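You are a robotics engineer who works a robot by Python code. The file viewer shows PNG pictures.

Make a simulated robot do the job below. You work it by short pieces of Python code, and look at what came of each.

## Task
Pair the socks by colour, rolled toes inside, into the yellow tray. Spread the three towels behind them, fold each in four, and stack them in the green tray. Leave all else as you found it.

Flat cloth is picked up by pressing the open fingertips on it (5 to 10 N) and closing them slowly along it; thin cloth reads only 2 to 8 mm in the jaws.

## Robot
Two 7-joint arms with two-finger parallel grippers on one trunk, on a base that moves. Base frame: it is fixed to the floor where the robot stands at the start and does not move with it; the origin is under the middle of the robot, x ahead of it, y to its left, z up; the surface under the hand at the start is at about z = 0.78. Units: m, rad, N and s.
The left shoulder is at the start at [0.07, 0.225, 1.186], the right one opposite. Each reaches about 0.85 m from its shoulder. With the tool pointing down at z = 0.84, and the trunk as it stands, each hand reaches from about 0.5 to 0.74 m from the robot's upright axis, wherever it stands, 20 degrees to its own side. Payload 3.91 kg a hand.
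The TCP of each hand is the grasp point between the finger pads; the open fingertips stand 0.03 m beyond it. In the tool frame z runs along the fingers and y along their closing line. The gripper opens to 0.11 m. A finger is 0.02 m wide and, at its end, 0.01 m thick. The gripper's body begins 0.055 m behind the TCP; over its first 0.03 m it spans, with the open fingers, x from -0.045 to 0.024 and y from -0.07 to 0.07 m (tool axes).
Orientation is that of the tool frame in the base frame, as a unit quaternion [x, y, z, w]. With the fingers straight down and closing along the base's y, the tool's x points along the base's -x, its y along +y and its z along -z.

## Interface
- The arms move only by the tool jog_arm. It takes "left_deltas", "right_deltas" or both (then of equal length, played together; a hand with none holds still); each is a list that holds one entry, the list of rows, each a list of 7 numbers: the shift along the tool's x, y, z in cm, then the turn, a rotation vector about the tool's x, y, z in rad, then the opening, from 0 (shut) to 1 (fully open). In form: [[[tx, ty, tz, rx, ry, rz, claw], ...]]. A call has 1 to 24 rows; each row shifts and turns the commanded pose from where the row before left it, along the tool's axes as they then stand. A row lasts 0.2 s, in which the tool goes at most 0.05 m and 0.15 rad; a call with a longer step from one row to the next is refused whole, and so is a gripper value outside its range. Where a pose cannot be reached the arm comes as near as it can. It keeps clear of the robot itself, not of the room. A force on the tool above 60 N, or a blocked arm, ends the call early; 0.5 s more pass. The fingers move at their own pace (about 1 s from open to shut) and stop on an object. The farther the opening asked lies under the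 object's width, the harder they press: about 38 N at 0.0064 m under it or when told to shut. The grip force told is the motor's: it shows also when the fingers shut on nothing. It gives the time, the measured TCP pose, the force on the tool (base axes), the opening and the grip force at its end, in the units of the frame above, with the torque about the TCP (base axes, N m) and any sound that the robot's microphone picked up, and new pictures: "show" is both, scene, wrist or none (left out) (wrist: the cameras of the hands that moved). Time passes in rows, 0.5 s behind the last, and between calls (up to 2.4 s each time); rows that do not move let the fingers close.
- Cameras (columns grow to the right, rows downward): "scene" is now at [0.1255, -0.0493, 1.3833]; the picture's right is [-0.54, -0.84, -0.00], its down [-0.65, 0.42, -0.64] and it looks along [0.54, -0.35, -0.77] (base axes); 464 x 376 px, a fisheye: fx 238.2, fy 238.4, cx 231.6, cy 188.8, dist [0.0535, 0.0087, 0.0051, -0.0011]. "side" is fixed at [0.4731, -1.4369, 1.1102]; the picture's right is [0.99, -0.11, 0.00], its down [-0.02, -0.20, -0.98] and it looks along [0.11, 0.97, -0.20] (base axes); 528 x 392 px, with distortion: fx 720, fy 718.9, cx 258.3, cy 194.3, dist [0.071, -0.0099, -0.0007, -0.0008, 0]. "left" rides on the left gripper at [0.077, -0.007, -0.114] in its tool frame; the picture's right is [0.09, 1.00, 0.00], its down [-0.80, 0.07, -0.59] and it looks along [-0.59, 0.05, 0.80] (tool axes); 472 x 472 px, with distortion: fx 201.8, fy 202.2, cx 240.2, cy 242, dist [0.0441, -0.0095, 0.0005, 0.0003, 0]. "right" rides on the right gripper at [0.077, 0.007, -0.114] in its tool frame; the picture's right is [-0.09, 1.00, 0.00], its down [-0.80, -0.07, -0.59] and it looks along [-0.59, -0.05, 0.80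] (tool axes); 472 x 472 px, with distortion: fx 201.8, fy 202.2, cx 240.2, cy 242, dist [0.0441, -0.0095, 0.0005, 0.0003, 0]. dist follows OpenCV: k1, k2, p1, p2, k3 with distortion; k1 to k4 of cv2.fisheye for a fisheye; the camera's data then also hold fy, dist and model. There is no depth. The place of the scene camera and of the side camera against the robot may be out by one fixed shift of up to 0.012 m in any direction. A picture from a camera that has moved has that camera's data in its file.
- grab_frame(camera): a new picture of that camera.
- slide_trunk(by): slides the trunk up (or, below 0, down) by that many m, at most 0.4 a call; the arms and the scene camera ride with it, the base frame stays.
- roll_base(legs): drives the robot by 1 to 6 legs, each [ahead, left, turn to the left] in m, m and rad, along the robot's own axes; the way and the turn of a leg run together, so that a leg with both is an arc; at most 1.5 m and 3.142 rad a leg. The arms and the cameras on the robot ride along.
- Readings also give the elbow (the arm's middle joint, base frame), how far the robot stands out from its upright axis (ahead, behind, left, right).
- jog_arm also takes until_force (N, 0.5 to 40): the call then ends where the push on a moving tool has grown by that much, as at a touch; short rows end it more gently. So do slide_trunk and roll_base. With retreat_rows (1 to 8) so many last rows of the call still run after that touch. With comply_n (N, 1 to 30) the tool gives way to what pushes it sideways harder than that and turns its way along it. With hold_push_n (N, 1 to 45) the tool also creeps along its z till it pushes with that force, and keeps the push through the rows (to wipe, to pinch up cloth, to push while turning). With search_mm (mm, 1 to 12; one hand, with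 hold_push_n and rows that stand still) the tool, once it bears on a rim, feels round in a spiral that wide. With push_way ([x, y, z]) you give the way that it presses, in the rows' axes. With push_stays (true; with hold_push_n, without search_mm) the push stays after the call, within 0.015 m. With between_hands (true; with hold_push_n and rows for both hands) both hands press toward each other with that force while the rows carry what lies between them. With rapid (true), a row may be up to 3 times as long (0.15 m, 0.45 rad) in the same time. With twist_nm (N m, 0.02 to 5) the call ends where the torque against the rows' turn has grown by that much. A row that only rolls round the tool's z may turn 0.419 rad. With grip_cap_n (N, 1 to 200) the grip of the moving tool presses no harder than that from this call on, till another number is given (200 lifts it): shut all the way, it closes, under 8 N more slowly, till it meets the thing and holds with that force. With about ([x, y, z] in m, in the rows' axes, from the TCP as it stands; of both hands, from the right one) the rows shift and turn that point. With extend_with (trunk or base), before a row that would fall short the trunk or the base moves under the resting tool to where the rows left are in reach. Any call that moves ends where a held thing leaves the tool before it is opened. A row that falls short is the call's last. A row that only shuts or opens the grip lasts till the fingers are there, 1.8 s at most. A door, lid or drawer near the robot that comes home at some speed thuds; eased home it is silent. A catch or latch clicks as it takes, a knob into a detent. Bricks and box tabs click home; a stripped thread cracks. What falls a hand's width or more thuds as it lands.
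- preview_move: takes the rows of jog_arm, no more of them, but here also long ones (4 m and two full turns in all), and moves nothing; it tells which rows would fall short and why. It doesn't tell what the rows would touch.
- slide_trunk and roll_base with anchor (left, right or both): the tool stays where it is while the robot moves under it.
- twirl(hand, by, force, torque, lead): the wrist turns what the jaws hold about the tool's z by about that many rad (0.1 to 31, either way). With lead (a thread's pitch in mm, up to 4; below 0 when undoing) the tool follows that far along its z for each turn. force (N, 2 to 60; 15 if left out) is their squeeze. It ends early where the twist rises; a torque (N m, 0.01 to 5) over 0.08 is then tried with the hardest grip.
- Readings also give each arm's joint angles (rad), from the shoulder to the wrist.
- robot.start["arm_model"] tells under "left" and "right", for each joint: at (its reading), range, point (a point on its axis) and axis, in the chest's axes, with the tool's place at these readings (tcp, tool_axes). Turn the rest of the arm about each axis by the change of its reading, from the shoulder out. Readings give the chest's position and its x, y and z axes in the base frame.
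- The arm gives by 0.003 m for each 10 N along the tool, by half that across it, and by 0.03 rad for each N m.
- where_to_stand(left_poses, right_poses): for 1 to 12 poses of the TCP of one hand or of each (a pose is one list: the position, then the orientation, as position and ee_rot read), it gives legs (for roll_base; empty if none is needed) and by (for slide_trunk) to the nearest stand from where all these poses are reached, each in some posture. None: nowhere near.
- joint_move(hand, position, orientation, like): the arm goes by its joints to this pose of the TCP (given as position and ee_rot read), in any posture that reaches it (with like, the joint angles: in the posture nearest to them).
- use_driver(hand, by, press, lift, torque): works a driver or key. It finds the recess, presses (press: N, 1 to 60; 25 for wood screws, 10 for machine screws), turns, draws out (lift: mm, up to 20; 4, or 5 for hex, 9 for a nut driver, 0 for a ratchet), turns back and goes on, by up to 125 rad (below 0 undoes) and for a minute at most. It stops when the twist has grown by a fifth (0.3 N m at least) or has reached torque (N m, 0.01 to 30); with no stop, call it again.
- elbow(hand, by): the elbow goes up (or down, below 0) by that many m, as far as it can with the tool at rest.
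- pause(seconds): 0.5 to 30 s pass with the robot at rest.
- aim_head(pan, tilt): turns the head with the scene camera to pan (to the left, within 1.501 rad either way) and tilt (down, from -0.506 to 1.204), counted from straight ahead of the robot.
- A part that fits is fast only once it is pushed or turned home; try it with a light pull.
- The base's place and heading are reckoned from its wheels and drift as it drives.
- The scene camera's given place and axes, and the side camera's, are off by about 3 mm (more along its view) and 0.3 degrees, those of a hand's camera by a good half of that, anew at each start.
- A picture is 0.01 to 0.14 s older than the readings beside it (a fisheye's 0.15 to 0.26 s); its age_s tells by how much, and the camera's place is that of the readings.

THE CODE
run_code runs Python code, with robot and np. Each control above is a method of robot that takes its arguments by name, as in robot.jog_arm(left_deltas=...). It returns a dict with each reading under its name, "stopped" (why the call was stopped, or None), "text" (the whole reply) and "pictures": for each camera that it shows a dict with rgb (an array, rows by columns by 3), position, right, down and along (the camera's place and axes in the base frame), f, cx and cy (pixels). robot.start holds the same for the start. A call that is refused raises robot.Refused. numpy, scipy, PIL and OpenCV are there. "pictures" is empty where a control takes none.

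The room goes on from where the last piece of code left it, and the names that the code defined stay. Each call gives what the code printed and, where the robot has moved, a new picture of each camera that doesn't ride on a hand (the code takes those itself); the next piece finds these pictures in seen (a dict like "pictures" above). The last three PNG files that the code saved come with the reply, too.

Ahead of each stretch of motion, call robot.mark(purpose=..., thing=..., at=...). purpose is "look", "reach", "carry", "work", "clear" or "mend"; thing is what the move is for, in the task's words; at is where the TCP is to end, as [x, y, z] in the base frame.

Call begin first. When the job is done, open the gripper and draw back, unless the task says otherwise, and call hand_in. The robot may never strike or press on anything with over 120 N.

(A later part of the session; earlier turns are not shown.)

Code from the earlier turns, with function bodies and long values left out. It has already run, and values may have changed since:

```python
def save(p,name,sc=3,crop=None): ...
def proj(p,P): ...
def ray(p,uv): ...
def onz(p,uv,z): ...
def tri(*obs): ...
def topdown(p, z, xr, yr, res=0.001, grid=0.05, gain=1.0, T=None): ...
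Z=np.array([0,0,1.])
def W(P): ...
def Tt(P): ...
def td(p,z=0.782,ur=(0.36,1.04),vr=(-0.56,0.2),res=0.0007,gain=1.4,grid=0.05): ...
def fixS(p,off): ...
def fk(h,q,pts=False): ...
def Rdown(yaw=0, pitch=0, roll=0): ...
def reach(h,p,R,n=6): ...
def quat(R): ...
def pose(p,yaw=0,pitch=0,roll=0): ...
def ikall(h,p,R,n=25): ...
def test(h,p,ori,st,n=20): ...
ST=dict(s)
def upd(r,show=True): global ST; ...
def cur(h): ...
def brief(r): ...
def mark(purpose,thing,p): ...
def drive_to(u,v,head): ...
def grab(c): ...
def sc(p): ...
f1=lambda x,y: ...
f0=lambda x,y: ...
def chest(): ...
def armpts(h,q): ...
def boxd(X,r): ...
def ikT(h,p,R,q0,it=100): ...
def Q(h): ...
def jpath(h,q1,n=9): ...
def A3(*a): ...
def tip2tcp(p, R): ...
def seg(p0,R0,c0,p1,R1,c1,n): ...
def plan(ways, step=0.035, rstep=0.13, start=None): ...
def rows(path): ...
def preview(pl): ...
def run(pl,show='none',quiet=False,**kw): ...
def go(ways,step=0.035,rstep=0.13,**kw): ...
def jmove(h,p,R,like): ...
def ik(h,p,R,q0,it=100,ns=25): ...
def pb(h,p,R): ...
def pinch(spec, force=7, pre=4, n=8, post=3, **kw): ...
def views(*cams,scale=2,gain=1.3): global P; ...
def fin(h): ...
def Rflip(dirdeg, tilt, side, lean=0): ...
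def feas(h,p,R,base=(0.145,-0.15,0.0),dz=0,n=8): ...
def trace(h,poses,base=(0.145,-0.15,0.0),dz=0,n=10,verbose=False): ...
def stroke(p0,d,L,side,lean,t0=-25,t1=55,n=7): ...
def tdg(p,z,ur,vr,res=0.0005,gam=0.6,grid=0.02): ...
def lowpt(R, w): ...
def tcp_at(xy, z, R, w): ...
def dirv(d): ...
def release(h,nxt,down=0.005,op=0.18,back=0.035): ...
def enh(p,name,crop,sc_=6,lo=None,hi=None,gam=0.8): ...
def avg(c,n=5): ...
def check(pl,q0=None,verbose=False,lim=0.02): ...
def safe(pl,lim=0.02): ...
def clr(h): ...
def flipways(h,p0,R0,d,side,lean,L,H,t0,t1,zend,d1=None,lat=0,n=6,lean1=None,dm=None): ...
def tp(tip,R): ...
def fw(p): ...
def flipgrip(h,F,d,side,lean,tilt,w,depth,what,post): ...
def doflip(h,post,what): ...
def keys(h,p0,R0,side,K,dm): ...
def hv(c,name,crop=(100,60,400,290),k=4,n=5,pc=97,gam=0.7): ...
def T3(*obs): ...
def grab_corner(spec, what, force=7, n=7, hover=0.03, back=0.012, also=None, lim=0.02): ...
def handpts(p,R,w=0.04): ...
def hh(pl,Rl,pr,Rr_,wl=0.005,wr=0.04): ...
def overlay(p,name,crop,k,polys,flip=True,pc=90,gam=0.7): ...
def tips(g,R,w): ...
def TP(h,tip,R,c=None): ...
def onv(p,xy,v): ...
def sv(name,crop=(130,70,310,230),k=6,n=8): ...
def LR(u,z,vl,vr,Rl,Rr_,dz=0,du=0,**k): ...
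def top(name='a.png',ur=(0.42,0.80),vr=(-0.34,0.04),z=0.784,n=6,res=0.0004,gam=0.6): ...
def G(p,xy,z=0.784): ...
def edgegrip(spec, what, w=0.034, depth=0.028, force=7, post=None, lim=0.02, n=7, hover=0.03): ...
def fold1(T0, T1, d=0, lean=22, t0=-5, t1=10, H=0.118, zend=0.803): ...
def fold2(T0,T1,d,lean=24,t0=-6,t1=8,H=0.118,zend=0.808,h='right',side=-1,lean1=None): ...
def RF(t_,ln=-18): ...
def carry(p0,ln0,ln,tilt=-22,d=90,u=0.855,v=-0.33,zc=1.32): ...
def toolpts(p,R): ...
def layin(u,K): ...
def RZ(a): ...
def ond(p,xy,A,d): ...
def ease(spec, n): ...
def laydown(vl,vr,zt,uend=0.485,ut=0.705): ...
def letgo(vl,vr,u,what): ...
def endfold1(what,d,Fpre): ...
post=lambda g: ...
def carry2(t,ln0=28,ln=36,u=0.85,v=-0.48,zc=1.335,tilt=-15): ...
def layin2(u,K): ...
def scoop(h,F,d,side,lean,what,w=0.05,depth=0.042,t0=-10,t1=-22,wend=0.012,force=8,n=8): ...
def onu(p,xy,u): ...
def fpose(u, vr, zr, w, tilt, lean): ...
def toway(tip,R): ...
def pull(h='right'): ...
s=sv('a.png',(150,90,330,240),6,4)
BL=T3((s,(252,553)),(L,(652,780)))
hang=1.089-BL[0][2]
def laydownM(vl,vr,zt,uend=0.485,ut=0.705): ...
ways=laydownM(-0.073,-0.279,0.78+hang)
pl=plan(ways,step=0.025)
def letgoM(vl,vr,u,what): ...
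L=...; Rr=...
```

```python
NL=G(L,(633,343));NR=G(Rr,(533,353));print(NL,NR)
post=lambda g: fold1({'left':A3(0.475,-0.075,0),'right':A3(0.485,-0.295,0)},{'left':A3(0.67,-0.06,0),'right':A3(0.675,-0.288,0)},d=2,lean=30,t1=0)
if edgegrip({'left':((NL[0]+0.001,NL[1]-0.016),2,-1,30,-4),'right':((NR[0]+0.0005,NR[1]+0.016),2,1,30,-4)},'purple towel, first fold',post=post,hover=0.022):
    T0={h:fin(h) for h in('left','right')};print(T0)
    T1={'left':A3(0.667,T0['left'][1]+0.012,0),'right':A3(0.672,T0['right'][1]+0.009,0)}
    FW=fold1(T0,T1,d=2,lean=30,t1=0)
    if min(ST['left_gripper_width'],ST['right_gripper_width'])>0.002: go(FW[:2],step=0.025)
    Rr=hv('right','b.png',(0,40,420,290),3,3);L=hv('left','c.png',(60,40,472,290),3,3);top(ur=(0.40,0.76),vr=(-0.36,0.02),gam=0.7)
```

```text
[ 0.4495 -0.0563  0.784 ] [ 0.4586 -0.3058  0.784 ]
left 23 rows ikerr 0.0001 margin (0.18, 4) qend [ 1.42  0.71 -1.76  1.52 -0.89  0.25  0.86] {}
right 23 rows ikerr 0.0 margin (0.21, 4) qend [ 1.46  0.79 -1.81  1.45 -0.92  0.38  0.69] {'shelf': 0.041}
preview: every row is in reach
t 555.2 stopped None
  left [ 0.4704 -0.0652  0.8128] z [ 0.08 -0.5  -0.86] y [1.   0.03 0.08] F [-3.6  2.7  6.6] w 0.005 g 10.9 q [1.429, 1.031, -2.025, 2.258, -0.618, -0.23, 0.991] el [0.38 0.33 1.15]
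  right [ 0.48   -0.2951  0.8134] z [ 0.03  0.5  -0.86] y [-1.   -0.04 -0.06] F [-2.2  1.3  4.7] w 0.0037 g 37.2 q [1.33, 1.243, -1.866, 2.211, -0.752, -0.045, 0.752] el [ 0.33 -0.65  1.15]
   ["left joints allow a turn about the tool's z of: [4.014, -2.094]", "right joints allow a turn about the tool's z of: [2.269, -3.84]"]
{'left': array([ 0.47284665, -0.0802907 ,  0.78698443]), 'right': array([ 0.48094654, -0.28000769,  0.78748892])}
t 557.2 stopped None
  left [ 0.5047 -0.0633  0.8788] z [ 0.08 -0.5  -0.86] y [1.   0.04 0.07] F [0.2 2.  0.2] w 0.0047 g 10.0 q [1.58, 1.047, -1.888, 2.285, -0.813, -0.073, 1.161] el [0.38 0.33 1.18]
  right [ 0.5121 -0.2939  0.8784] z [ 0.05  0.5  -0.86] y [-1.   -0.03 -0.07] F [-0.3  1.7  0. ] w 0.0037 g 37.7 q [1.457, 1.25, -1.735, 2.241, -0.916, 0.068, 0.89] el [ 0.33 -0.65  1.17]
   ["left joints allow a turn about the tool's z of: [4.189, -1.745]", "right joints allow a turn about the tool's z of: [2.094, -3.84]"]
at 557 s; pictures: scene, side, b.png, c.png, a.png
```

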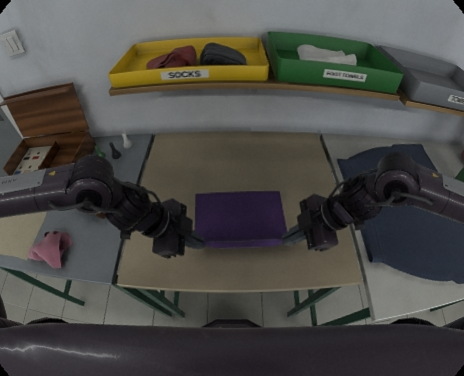

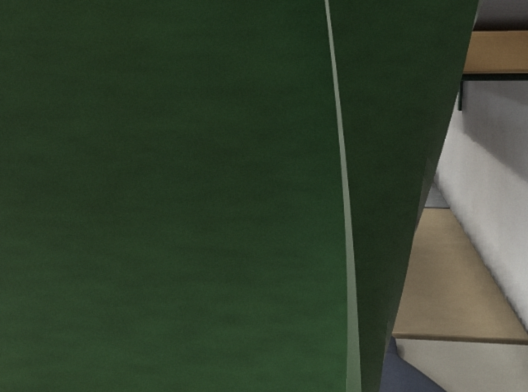

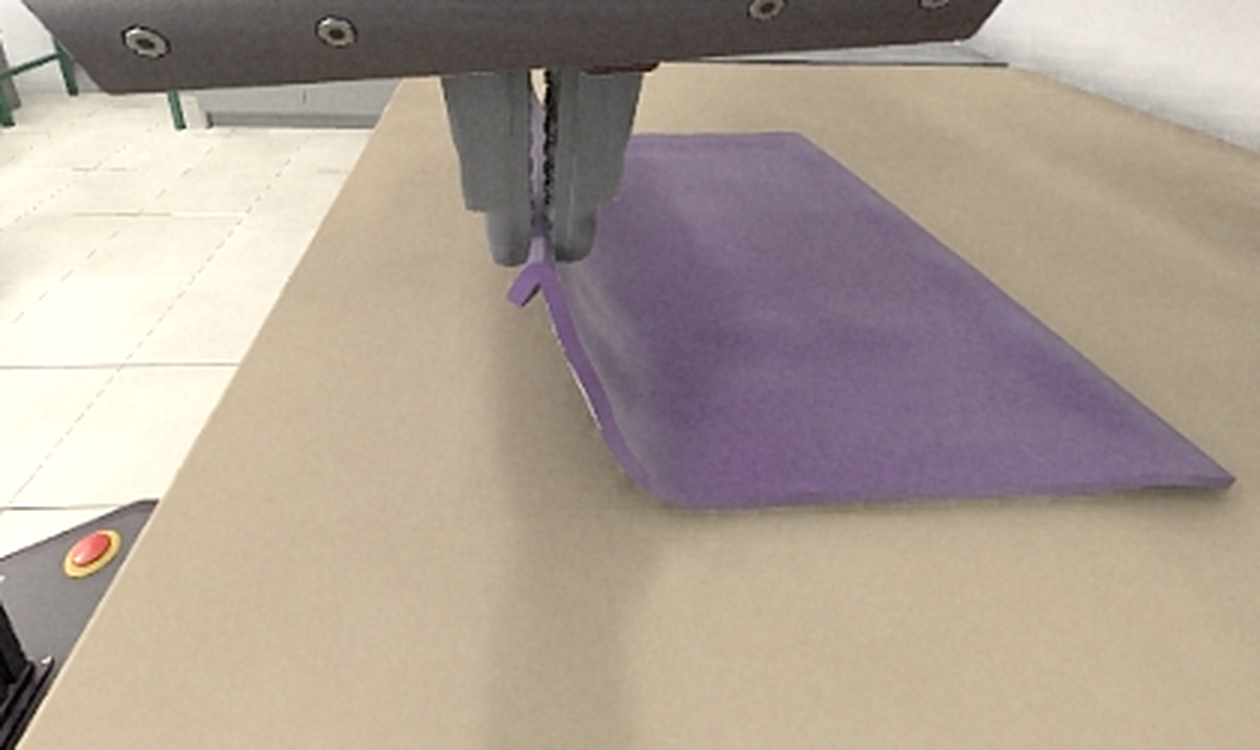

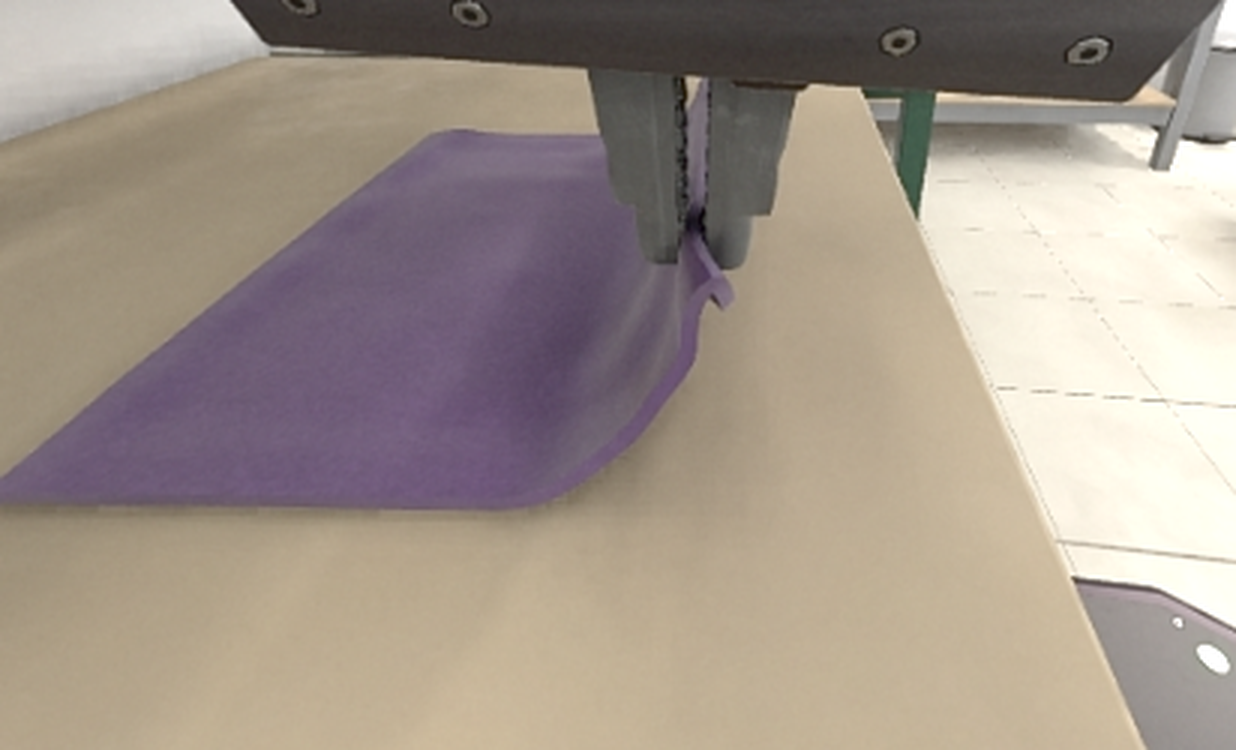

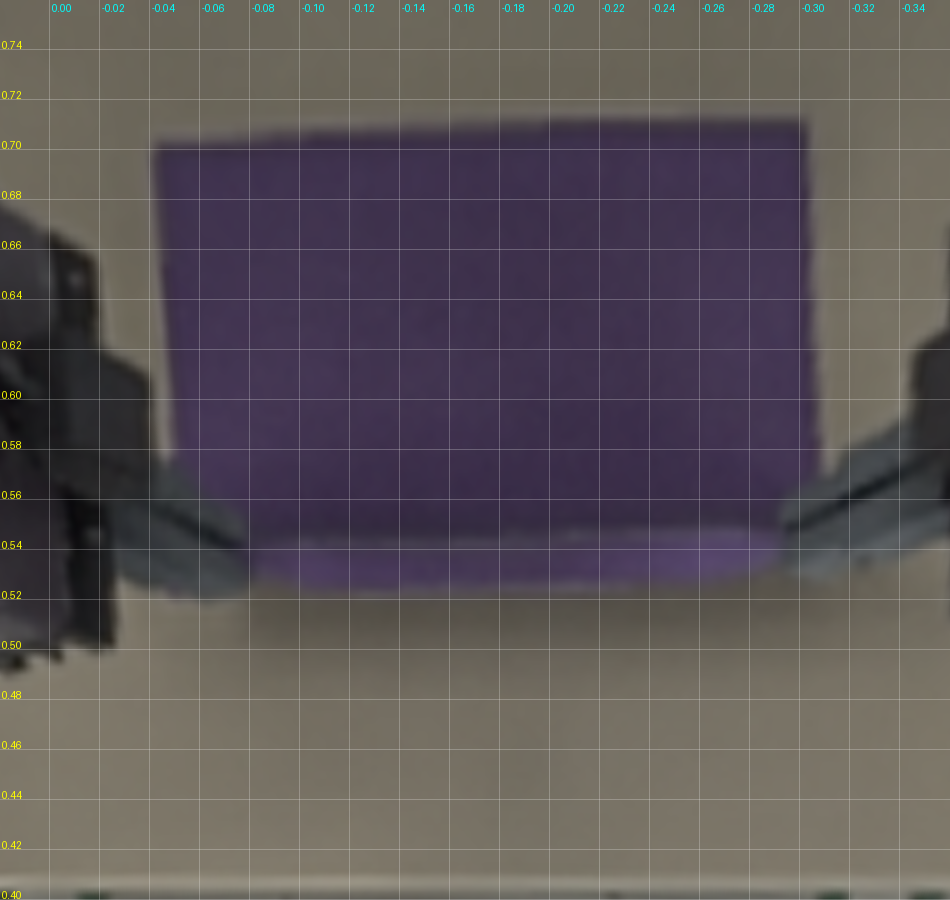

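```python
T1={'left':A3(0.664,T0['left'][1]+0.013,0),'right':A3(0.672,T0['right'][1]+0.009,0)}
FW=fold1(T0,T1,d=2,lean=30,t1=0)[2:]
pl=plan(FW,step=0.025)
if safe(pl): mark('work','purple towel, first fold',FW[-1]['right'][0]);run(pl)
top(ur=(0.50,0.78),vr=(-0.36,0.02),gam=0.7);Rr=hv('right','b.png',(60,40,460,290),3,3);L=hv('left','c.png',(20,40,420,290),3,3)
```

```text
left 12 rows ikerr 0.0 margin (0.28, 4) qend [ 1.42  0.71 -1.75  1.54 -0.89  0.23  0.89] {}
right 12 rows ikerr 0.0 margin (0.33, 4) qend [ 1.45  0.77 -1.8   1.47 -0.92  0.35  0.72] {'shelf': 0.044}
preview: every row is in reach
t 560.2 stopped None
  left [ 0.6633 -0.0519  0.8283] z [ 0.02 -0.5  -0.87] y [1.   0.03 0.  ] F [-0.6  2.2 -1.7] w 0.0047 g 10.5 q [1.534, 0.717, -1.92, 1.59, -0.777, 0.276, 0.956] el [0.45 0.26 1.17]
  right [ 0.6728 -0.2857  0.8283] z [-0.02  0.5  -0.87] y [-1.   -0.03  0.  ] F [-1.1  3.   3.2] w 0.0037 g 37.8 q [1.431, 0.773, -1.752, 1.489, -0.948, 0.323, 0.721] el [ 0.44 -0.57  1.15]
   ["left joints allow a turn about the tool's z of: [4.189, -2.269]", "right joints allow a turn about the tool's z of: [2.443, -4.014]"]
at 560 s; pictures: scene, side, a.png, b.png, c.png
```

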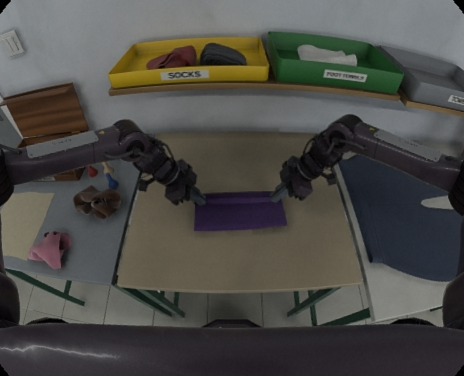

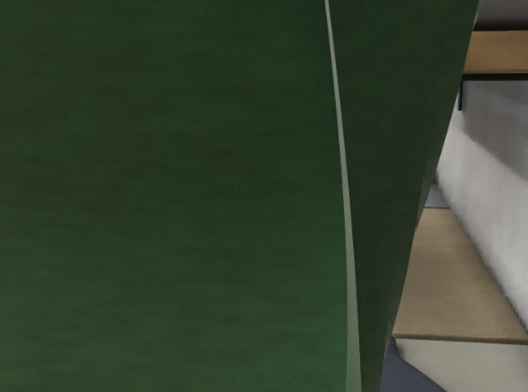

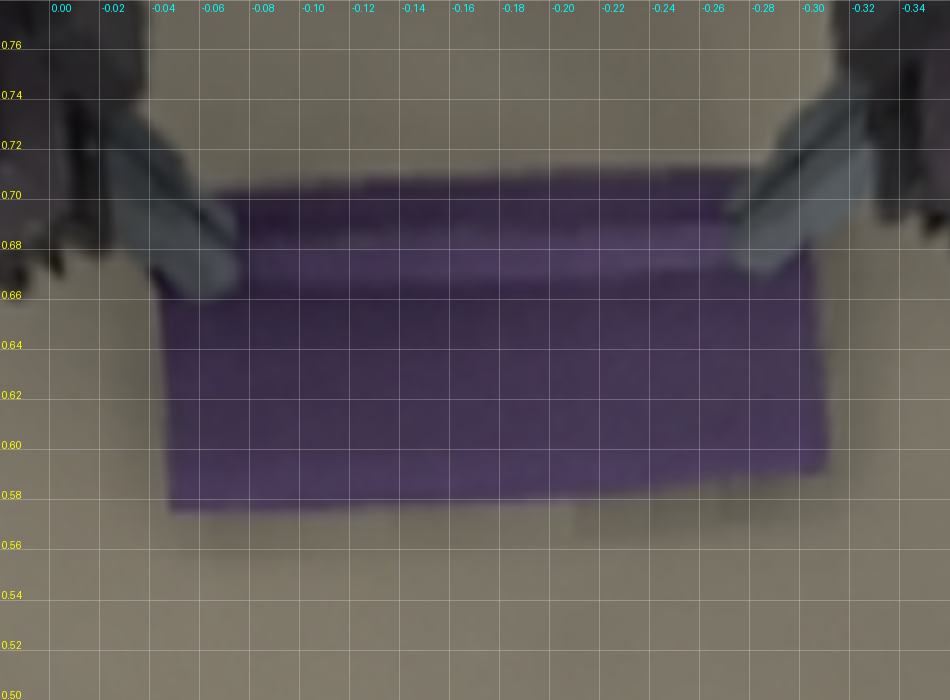

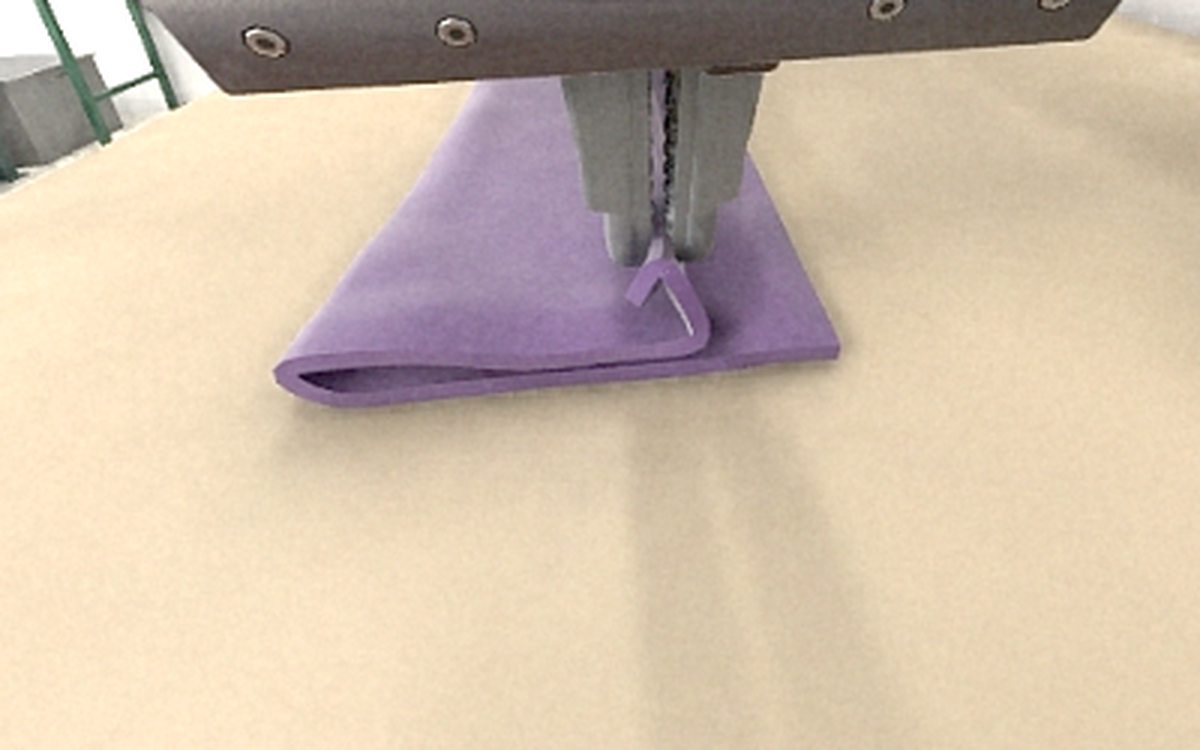

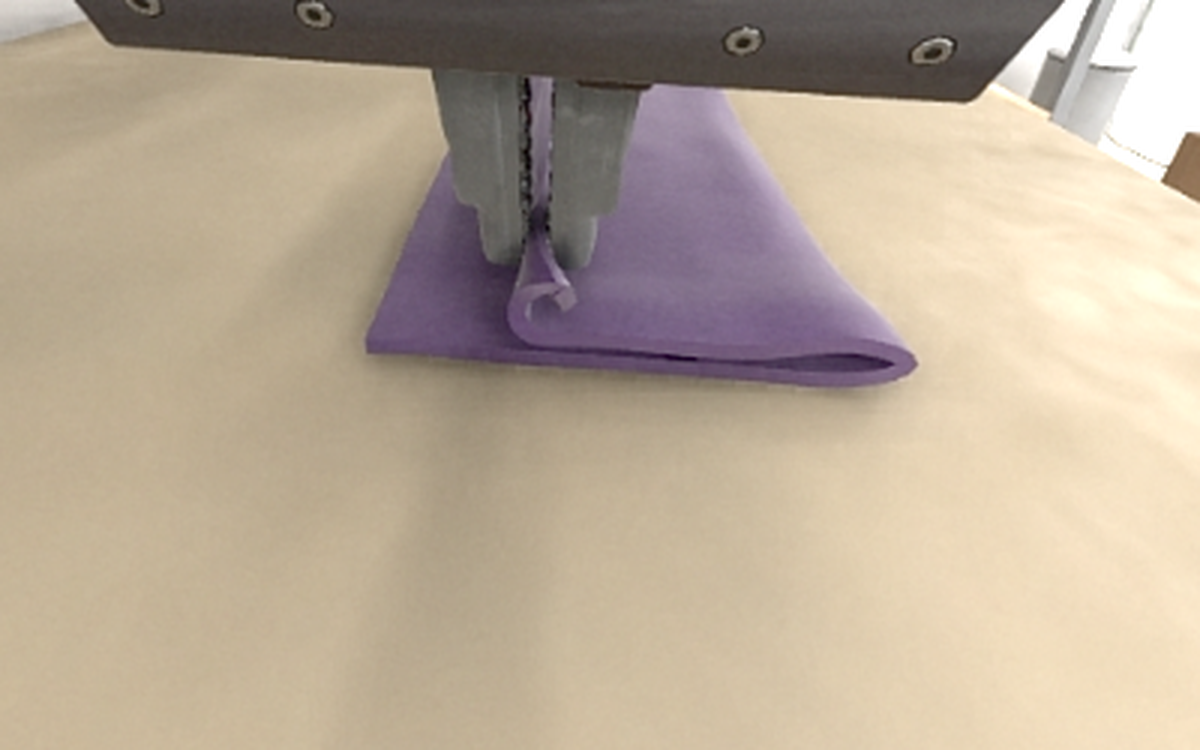

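```python
def endfold1b(d,Fpre,side=-1,lean=18):
    tl=fin('left');tr=fin('right');w=0.035/0.11
    return [{**TP('left',tl+A3(0.014,0,0.001),Rflip(d,-6,-1,30),w),**TP('right',tr+A3(0.014,0,0.001),Rflip(d,-6,1,30),w),'n':3},
    {**TP('left',tl+A3(0.042,0.0,0.004),Rflip(d,-16,-1,30),w),**TP('right',tr+A3(0.042,0,0.004),Rflip(d,-16,1,30),w),'n':3},
    {**TP('left',tl+A3(0.04,0.025,0.04),Rflip(d+5,-20,-1,30),w),**TP('right',tr+A3(0.035,-0.015,0.04),Rflip(d+15*side,-18,1,22),w),'n':2},
    {**TP('left',(0.68,0.12,0.90),Rdown(-70,42)),**TP('right',(Fpre[0],Fpre[1],0.85),Rflip(90+d,-6,side,lean),0.04/0.11)}]
for side,lean in [(-1,18),(-1,24)]:
    w2=endfold1b(2,(0.65,-0.305),side,lean)
    R=Rflip(92,-6,side,lean)
    rest=[TP('right',(0.655,-0.285,0.788),R,0)]+fold2(A3(0.655,-0.28,0),A3(0.648,-0.085,0),92,lean=lean,side=side,t1=5,H=0.12)+[TP('right',(0.646,-0.03,0.81),Rflip(92,-12,side,lean)),TP('right',(0.646,-0.03,0.85),Rflip(92,0,side,lean)),TP('right',(0.65,-0.06,0.79),Rflip(-88,-14,1,lean)),TP('right',(0.65,-0.08,0.79),Rflip(-88,-28,1,lean))]
    pl=plan(w2+rest,rstep=0.14);print(side,lean,check(pl,lim=0.02),len(pl['right']))
    print(preview({'right':pl['right'][:1]+pl['right'][3::3]}))
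```

```text
left 46 rows ikerr 0.0 margin (0.5, 5) qend [ 1.37  1.26 -1.5   1.63 -0.95  0.47  0.82] {}
right 46 rows ikerr 0.0301 margin (0.03, 2) qend [ 1.54 -0.37 -2.08  1.05 -1.44 -0.17  2.9 ] {'shelf': 0.046, 'table': 0.049}
-1 18 True 47
preview: right hand would fall short: row 14, 15 (row 14: the arm would meet the other arm; short by 0.029 m and 0.07 rad; no clear posture reaches the last pose from here; it does with the base 0.1 m ahead and 0.0 to the left; it does with the tool turned by [0.244, -0.017, 0.07] rad about the base axes; with extend_with the robot looks for a place from which the rows are in reach)
right hand would fall short: row 14, 15 (row 14: the arm would meet the other arm; short by 0.029 m and 0.07 rad; no clear posture reaches the last pose from here; it does with the base 0.1 m ahead and 0.0 to the left; it does with the tool turned by [0.244, -0.017, 0.07] rad about the base axes; with extend_with the robot looks for a place from which the rows are in reach)
left 46 rows ikerr 0.0 margin (0.5, 5) qend [ 1.37  1.26 -1.5   1.63 -0.95  0.47  0.82] {}
right 46 rows ikerr 0.0253 margin (0.03, 2) qend [ 1.53 -0.37 -2.08  1.1  -1.44 -0.28  2.95] {'shelf': 0.046, 'table': 0.042}
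-1 24 True 47
preview: right hand would fall short: row 14, 15 (row 14: the arm would meet the other arm; short by 0.006 m and 0.017 rad; another posture of the arm reaches the last pose; with extend_with the robot looks for a place from which the rows are in reach)
right hand would fall short: row 14, 15 (row 14: the arm would meet the other arm; short by 0.006 m and 0.017 rad; another posture of the arm reaches the last pose; with extend_with the robot looks for a place from which the rows are in reach)
at 560 s; pictures: scene, side
```

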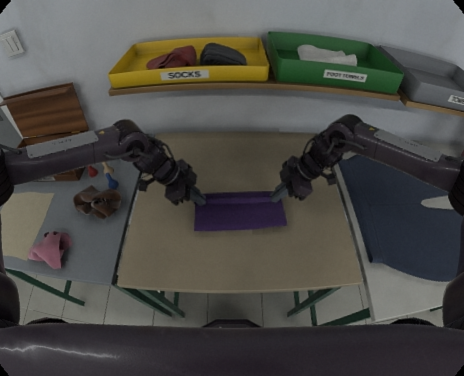

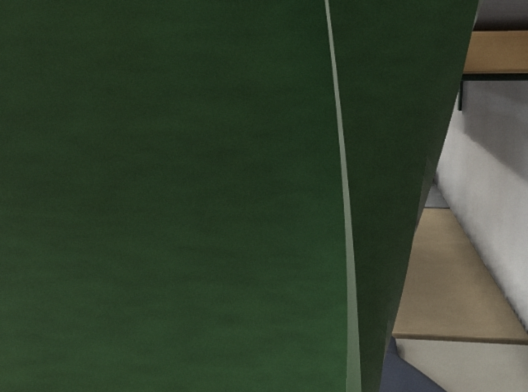

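```python
RWAIT=TP('right',(0.655,-0.44,0.88),Rflip(92,-20,-1,26),0.046/0.11)
def endfold1c(d,Fpre,side,lean):
    tl=fin('left');tr=fin('right');w=0.035/0.11
    return [{**TP('left',tl+A3(0.014,0,0.001),Rflip(d,-6,-1,30),w),**TP('right',tr+A3(0.014,0,0.001),Rflip(d,-6,1,30),w),'n':3},
    {**TP('left',tl+A3(0.042,0.0,0.004),Rflip(d,-16,-1,30),w),**TP('right',tr+A3(0.042,0,0.004),Rflip(d,-16,1,30),w),'n':3},
    {**TP('left',tl+A3(0.035,0.015,0.04),Rflip(d+15*side,-18,-1,22),w),**TP('right',tr+A3(0.04,-0.025,0.04),Rflip(d-12,-20,1,30),w),'n':2},
    {**TP('left',(Fpre[0],Fpre[1],0.85),Rflip(d-90,-6,side,lean),0.04/0.11),**RWAIT}]
for side,lean in [(-1,-18),(1,18),(1,24)]:
    w2=endfold1c(2,(0.645,-0.045),side,lean)
    R=Rflip(-88,-6,side,lean)
    rest=[TP('left',(0.645,-0.07,0.788),R,0)]+fold2(A3(0.645,-0.072,0),A3(0.652,-0.266,0),-88,lean=lean,side=side,t1=5,H=0.12,h='left')+[TP('left',(0.654,-0.32,0.81),Rflip(-88,-12,side,lean)),TP('left',(0.654,-0.32,0.85),Rflip(-88,-14,side,lean))]
    pl=plan(w2+rest,rstep=0.14);print(side,lean,check(pl,lim=0.02),len(pl['right']),min(hh(a[0],a[1],b[0],b[1]) for a,b in zip(pl['left'],pl['right'])))
    print(preview({h:pl[h][:1]+pl[h][2::2] for h in pl})[:300])
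```

```text
left 42 rows ikerr 0.0 margin (0.09, 2) qend [ 1.56 -0.14 -1.77  1.27 -1.11 -0.24 -0.11] {}
right 42 rows ikerr 0.0 margin (0.53, 5) qend [ 0.89  1.41 -1.02  1.96 -0.93 -0.04  2.08] {'shelf': 0.046}
-1 -18 True 43 0.036
preview: every row is in reach
every row is in reach
left 43 rows ikerr 0.0142 margin (0.03, 5) qend [ 1.28 -0.11 -1.4   1.21 -1.3  -0.57  2.8 ] {}
right 43 rows ikerr 0.0 margin (0.53, 5) qend [ 0.89  1.41 -1.02  1.96 -0.93 -0.04  2.08] {'shelf': 0.046}
1 18 True 44 0.034
preview: left hand would fall short: row 15, 16 (row 15: joint 5, 7 at its end (1 is at the shoulder); short by 0.02 m and 0.035 rad; the last pose is in reach with the trunk moved by 0.05 m; with extend_with the robot looks for a place from which the rows are in reach)
left hand would fall short: row 15, 16 (row 15: joint 5, 7 at its end (1 is at the shoulder); short by 0.02 m and 0.035 rad; the last pose is in reach with the trunk moved by 0.05 m; with extend_with the robot looks for a place from which the rows are in reach)
left 43 rows ikerr 0.0239 margin (0.03, 5) qend [ 1.05 -0.12 -1.18  1.26 -1.34 -0.95  2.66] {}
right 43 rows ikerr 0.0 margin (0.53, 5) qend [ 0.89  1.41 -1.02  1.96 -0.93 -0.04  2.08] {'shelf': 0.046}
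1 24 True 44 0.033
preview: left hand would fall short: row 14, 15, 16, 17 (row 14: joint 5, 7 at its end (1 is at the shoulder); short by 0.019 m and 0.017 rad; another posture of the arm reaches the last pose; with extend_with the robot looks for a place from which the rows are in reach)
left hand would fall short: row 14, 15, 16, 17 (row 14: joint 5, 7 at its end (1 is at the shoulder); short by 0.019 m and 0.017 rad; another posture of the arm reaches the last pose; with extend_with the robot looks for a place from which the rows are in reach)
at 560 s; pictures: scene, side
```

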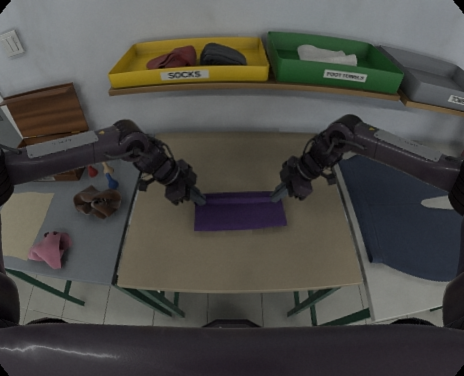

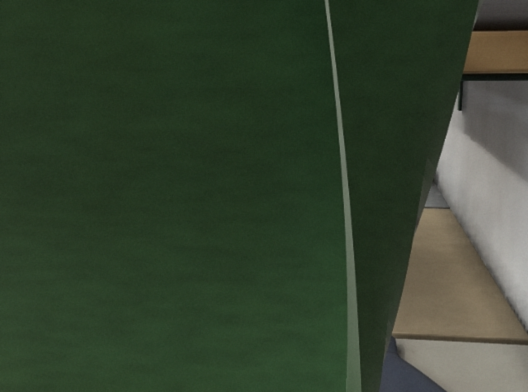

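```python
w2=endfold1c(2,(0.645,-0.045),-1,-18)
pl=plan(w2,rstep=0.14)
if safe(pl): mark('clear','purple towel, first fold',w2[-1]['left'][0]);run(pl)
top(ur=(0.50,0.78),vr=(-0.36,0.02),gam=0.7);L=hv('left','b.png',(20,20,460,290),3,3);Rr=hv('right','c.png',(220,40,472,290),4,3)
```

```text
left 19 rows ikerr 0.0 margin (0.41, 5) qend [ 1.76  0.61 -1.98  1.92 -1.06 -0.23 -0.25] {}
right 19 rows ikerr 0.0 margin (0.55, 5) qend [ 1.    1.42 -1.15  1.96 -0.91 -0.04  2.09] {'shelf': 0.046}
preview: every row is in reach
t 565.2 stopped None
  left [ 0.6362 -0.0432  0.8784] z [ 0.31 -0.08 -0.95] y [ 0.04 -0.99  0.1 ] F [-2.2  2.3  0.6] w 0.0406 g 0.1 q [1.911, 0.555, -2.155, 1.951, -0.942, -0.168, -0.175] el [0.47 0.22 1.26]
  right [ 0.6421 -0.451   0.9062] z [ 0.42  0.32 -0.85] y [-0.03  0.94  0.34] F [ 0.   1.6 -0.9] w 0.0446 g 0.1 q [1.353, 1.433, -1.506, 1.977, -0.881, -0.012, 2.122] el [ 0.27 -0.67  1.17]
   ["left joints allow a turn about the tool's z of: [2.967, -3.316]", "right joints allow a turn about the tool's z of: [0.873, -5.061]"]
at 565 s; pictures: scene, side, a.png, b.png, c.png
```

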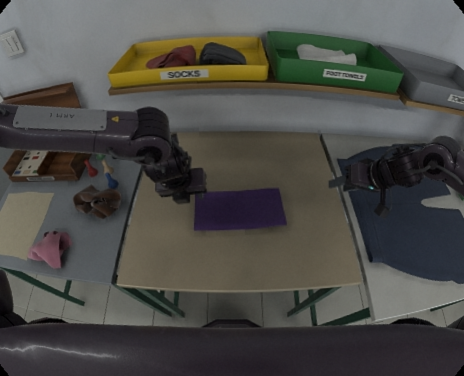

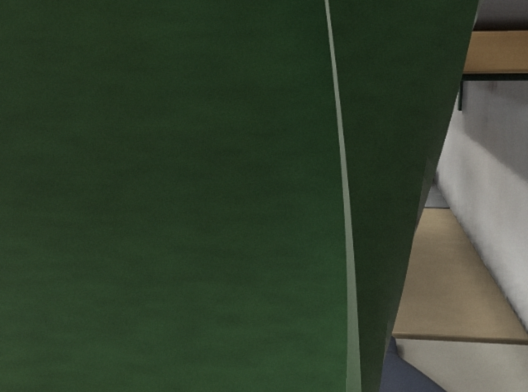

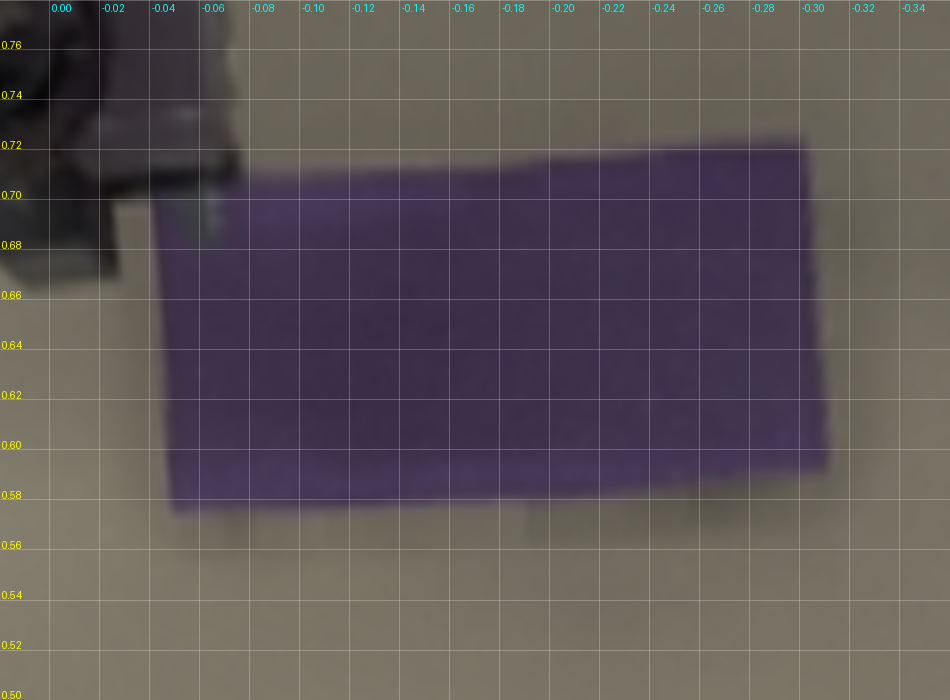

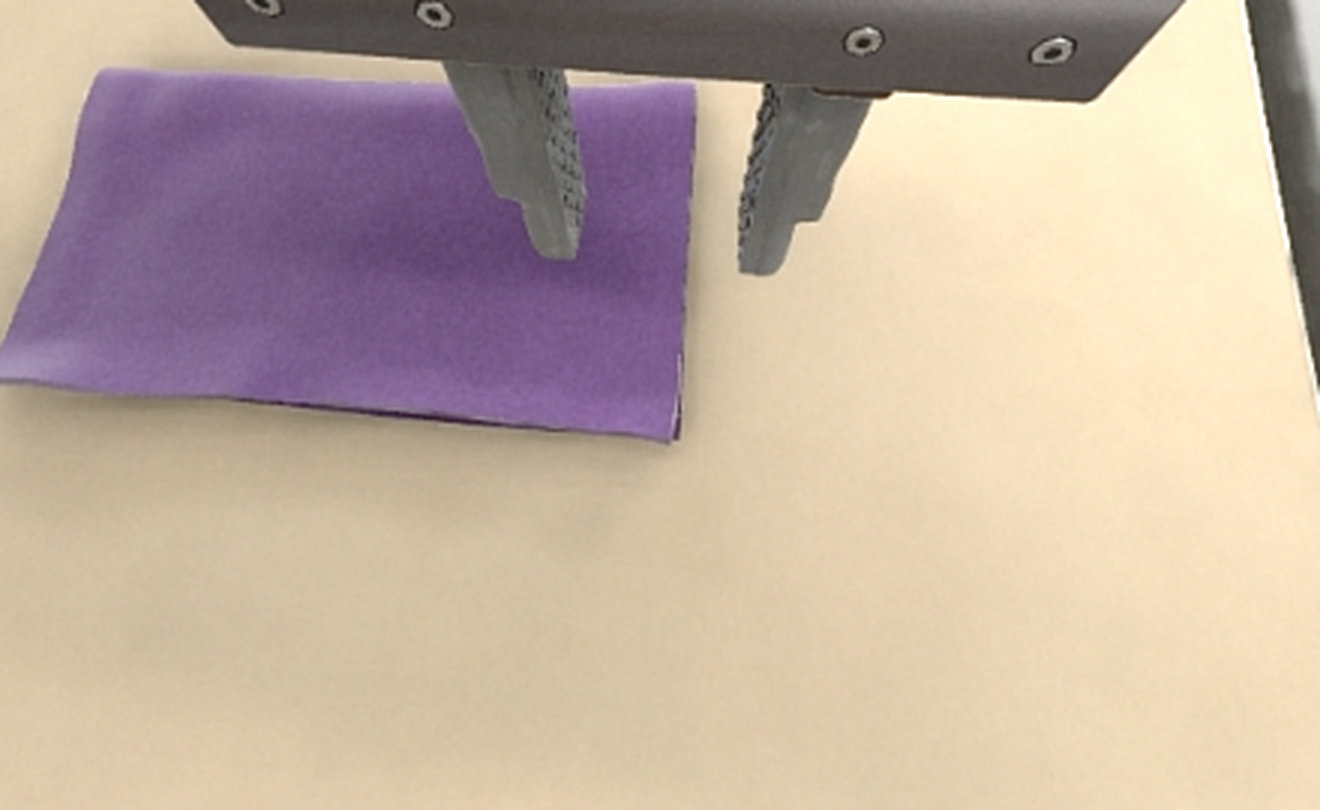

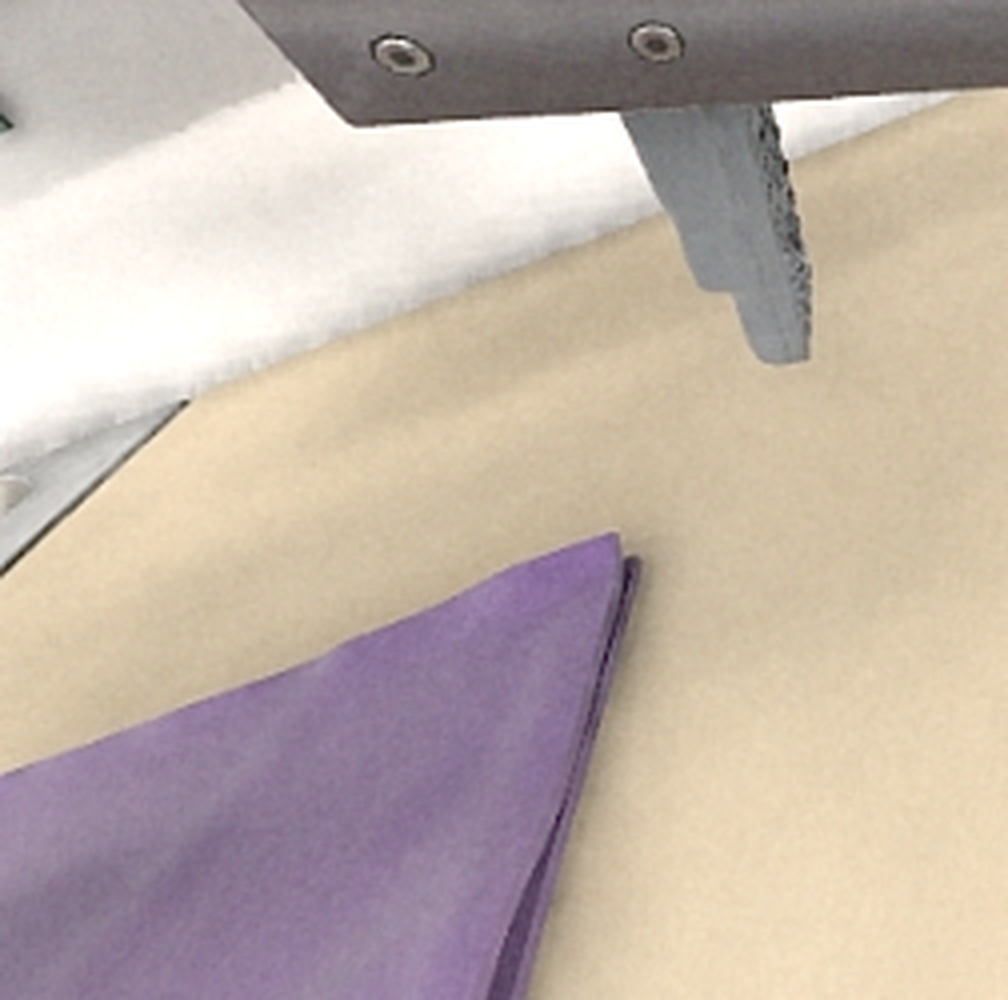

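```python
a=G(L,(696,88),0.787);b=G(L,(678,437),0.784);print(a,b)
ra=G(Rr,(638,560),0.783);rb=G(Rr,(525,990),0.783);print(ra,rb,G(Rr,(617,534),0.789))
F=a+(b-a)*0.53;d2=-87.5
post=lambda g: fold2(A3(0.645,-0.066,0),A3(0.657,-0.262,0),d2,lean=-18,side=-1,t1=5,h='left')
if edgegrip({'left':(F,d2,-1,-18,-6)},'purple towel, second fold',w=0.04,depth=0.033,force=8,n=8,post=post):
    T0=fin('left');print(T0);T1=A3(T0[0]+0.011,-0.262,0)
    FW=fold2(T0,T1,d2,lean=-18,side=-1,t1=5,H=0.12,h='left')
    if ST['left_gripper_width']>0.005:
        go(FW[:5],step=0.025)
    s=sv('a.png',(170,150,320,260),7,4);L=hv('left','b.png',(20,20,420,290),3,3);Rr=hv('right','c.png',(220,0,472,250),4,3)
```

```text
[ 0.5751 -0.0477  0.787 ] [ 0.7016 -0.0406  0.784 ]
[ 0.7127 -0.2988  0.783 ] [ 0.6052 -0.3045  0.783 ] [ 0.7213 -0.2915  0.789 ]
left 23 rows ikerr 0.0001 margin (0.1, 2) qend [ 1.56 -0.3  -1.92  1.06 -1.3  -0.16 -0.15] {'shelf': 0.049}
preview: every row is in reach
t 569.7 stopped None
  left [ 0.644  -0.0687  0.8164] z [ 0.31 -0.09 -0.94] y [ 0.05 -0.99  0.11] F [-1.3  5.   8.2] w 0.0084 g 31.4 q [1.742, 0.447, -2.173, 1.806, -0.85, -0.257, -0.204] el [0.49 0.19 1.22]
  right [ 0.6419 -0.4509  0.9062] z [ 0.42  0.32 -0.85] y [-0.03  0.94  0.34] F [-0.5  2.3 -0.7] w 0.0446 g 0.1 q [1.353, 1.431, -1.506, 1.976, -0.881, -0.012, 2.122] el [ 0.28 -0.67  1.17]
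   ["left joints allow a turn about the tool's z of: [2.967, -3.491]"]
[ 0.65342672 -0.07138529  0.78805277]
t 572.5 stopped None
  left [ 0.6498 -0.2079  0.9156] z [ 0.3   0.08 -0.95] y [ 0.04 -1.   -0.07] F [-2.   2.6  0.1] w 0.0074 g 26.9 q [1.88, -0.082, -1.976, 1.464, -1.248, 0.037, -0.003] el [0.5  0.03 1.26]
  right [ 0.642  -0.4504  0.9065] z [ 0.42  0.33 -0.85] y [-0.04  0.94  0.34] F [-0.3  0.5  0.8] w 0.0446 g 0.1 q [1.354, 1.431, -1.506, 1.981, -0.885, -0.016, 2.126] el [ 0.28 -0.67  1.17]
   ["left joints allow a turn about the tool's z of: [2.443, -3.142]"]
at 573 s; pictures: scene, side, a.png, b.png, c.png
```

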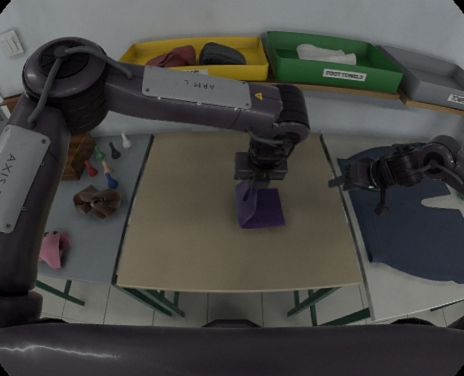

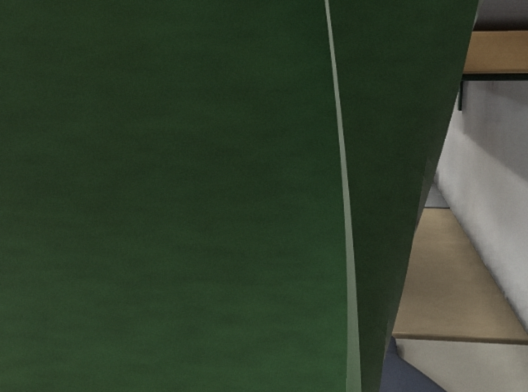

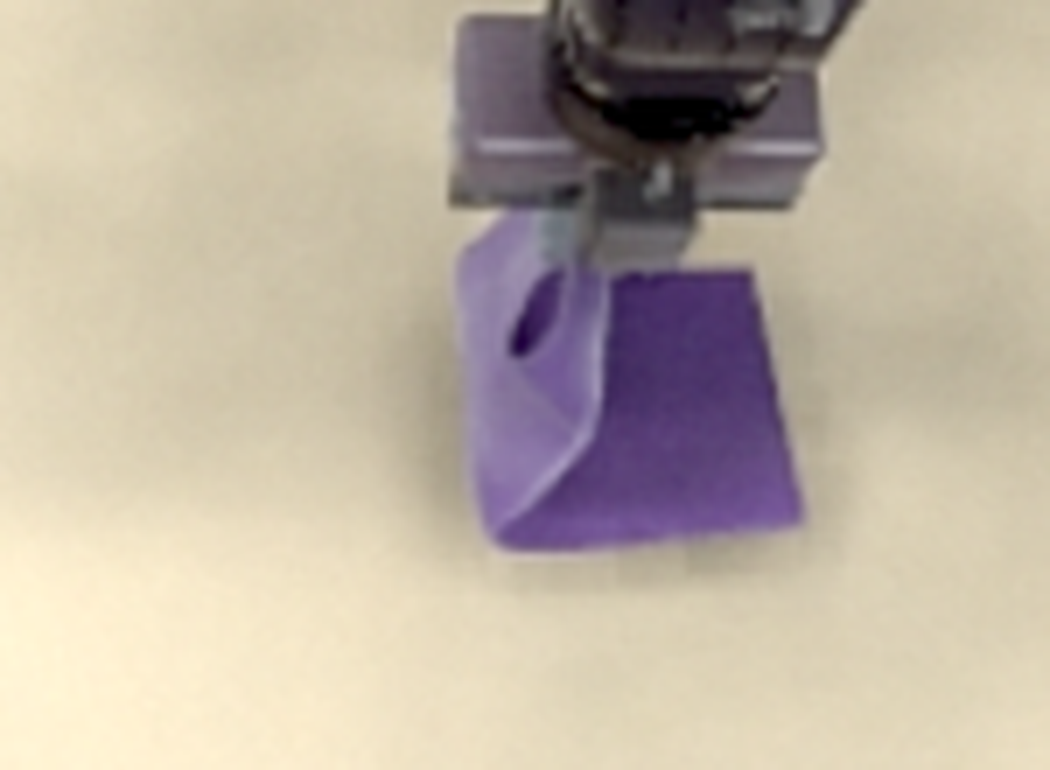

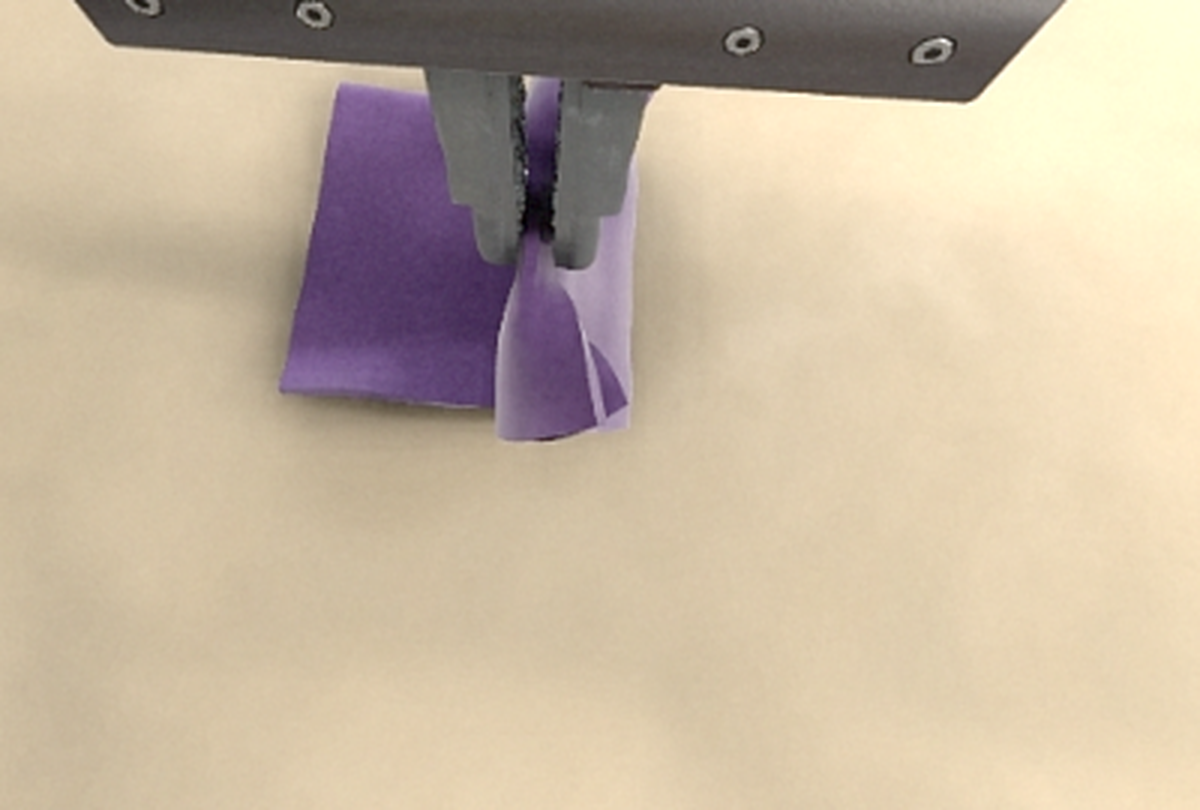

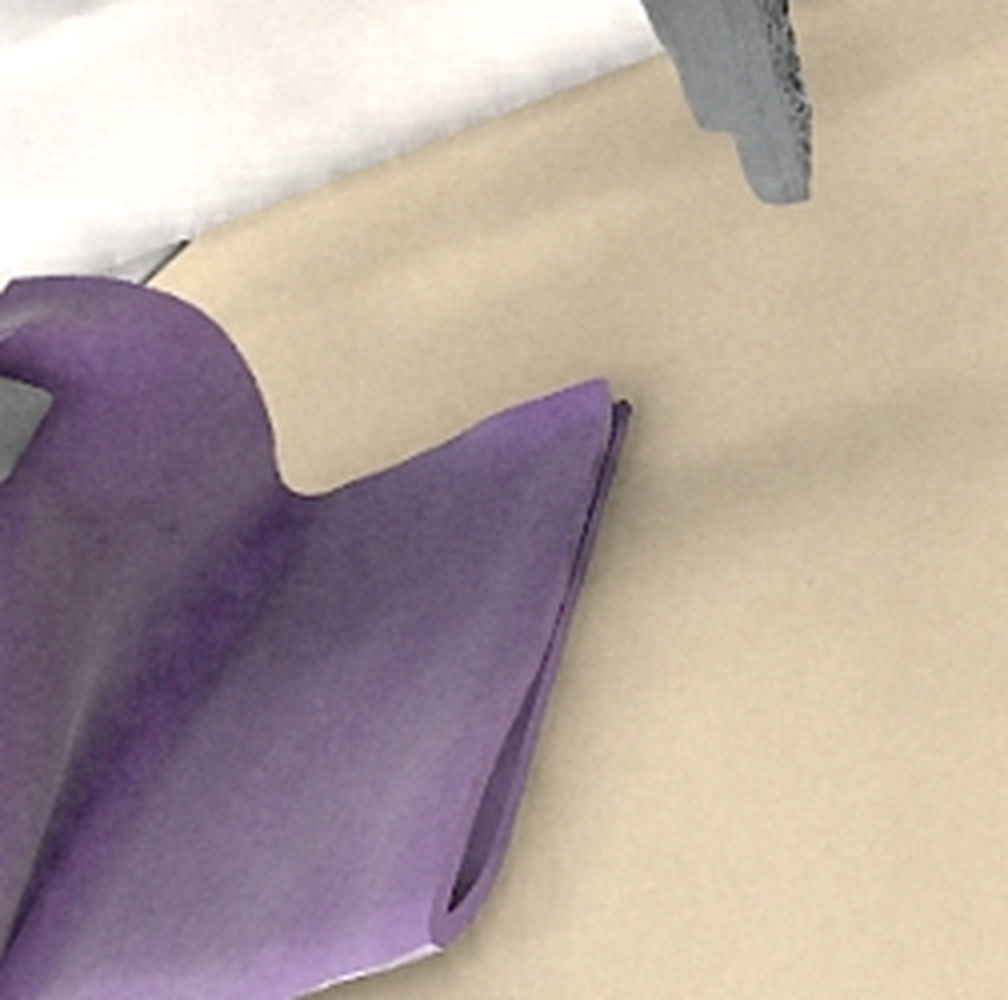

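```python
print(G(L,(280,390),0.788),G(L,(340,85),0.79),G(Rr,(630,400),0.783),G(Rr,(440,945),0.788))
T1=A3(0.666,-0.262,0);FW=fold2(T0,T1,d2,lean=-18,side=-1,t1=5,H=0.12,h='left')
pl=plan(FW[5:],step=0.025)
if safe(pl): mark('work','purple towel, second fold',FW[-1]['left'][0]);run(pl,quiet=True)
L=hv('left','b.png',(20,20,420,290),3,3);Rr=hv('right','c.png',(220,0,472,250),4,3);s=sv('a.png',(200,150,320,250),8,4)
```

```text
[ 0.7147 -0.2959  0.788 ] [ 0.5866 -0.3017  0.79  ] [ 0.714  -0.2952  0.783 ] [ 0.5885 -0.2961  0.788 ]
left 6 rows ikerr 0.0 margin (0.1, 2) qend [ 1.55 -0.31 -1.91  1.02 -1.3  -0.17 -0.19] {}
preview: every row is in reach
at 575 s; pictures: scene, side, b.png, c.png, a.png
```

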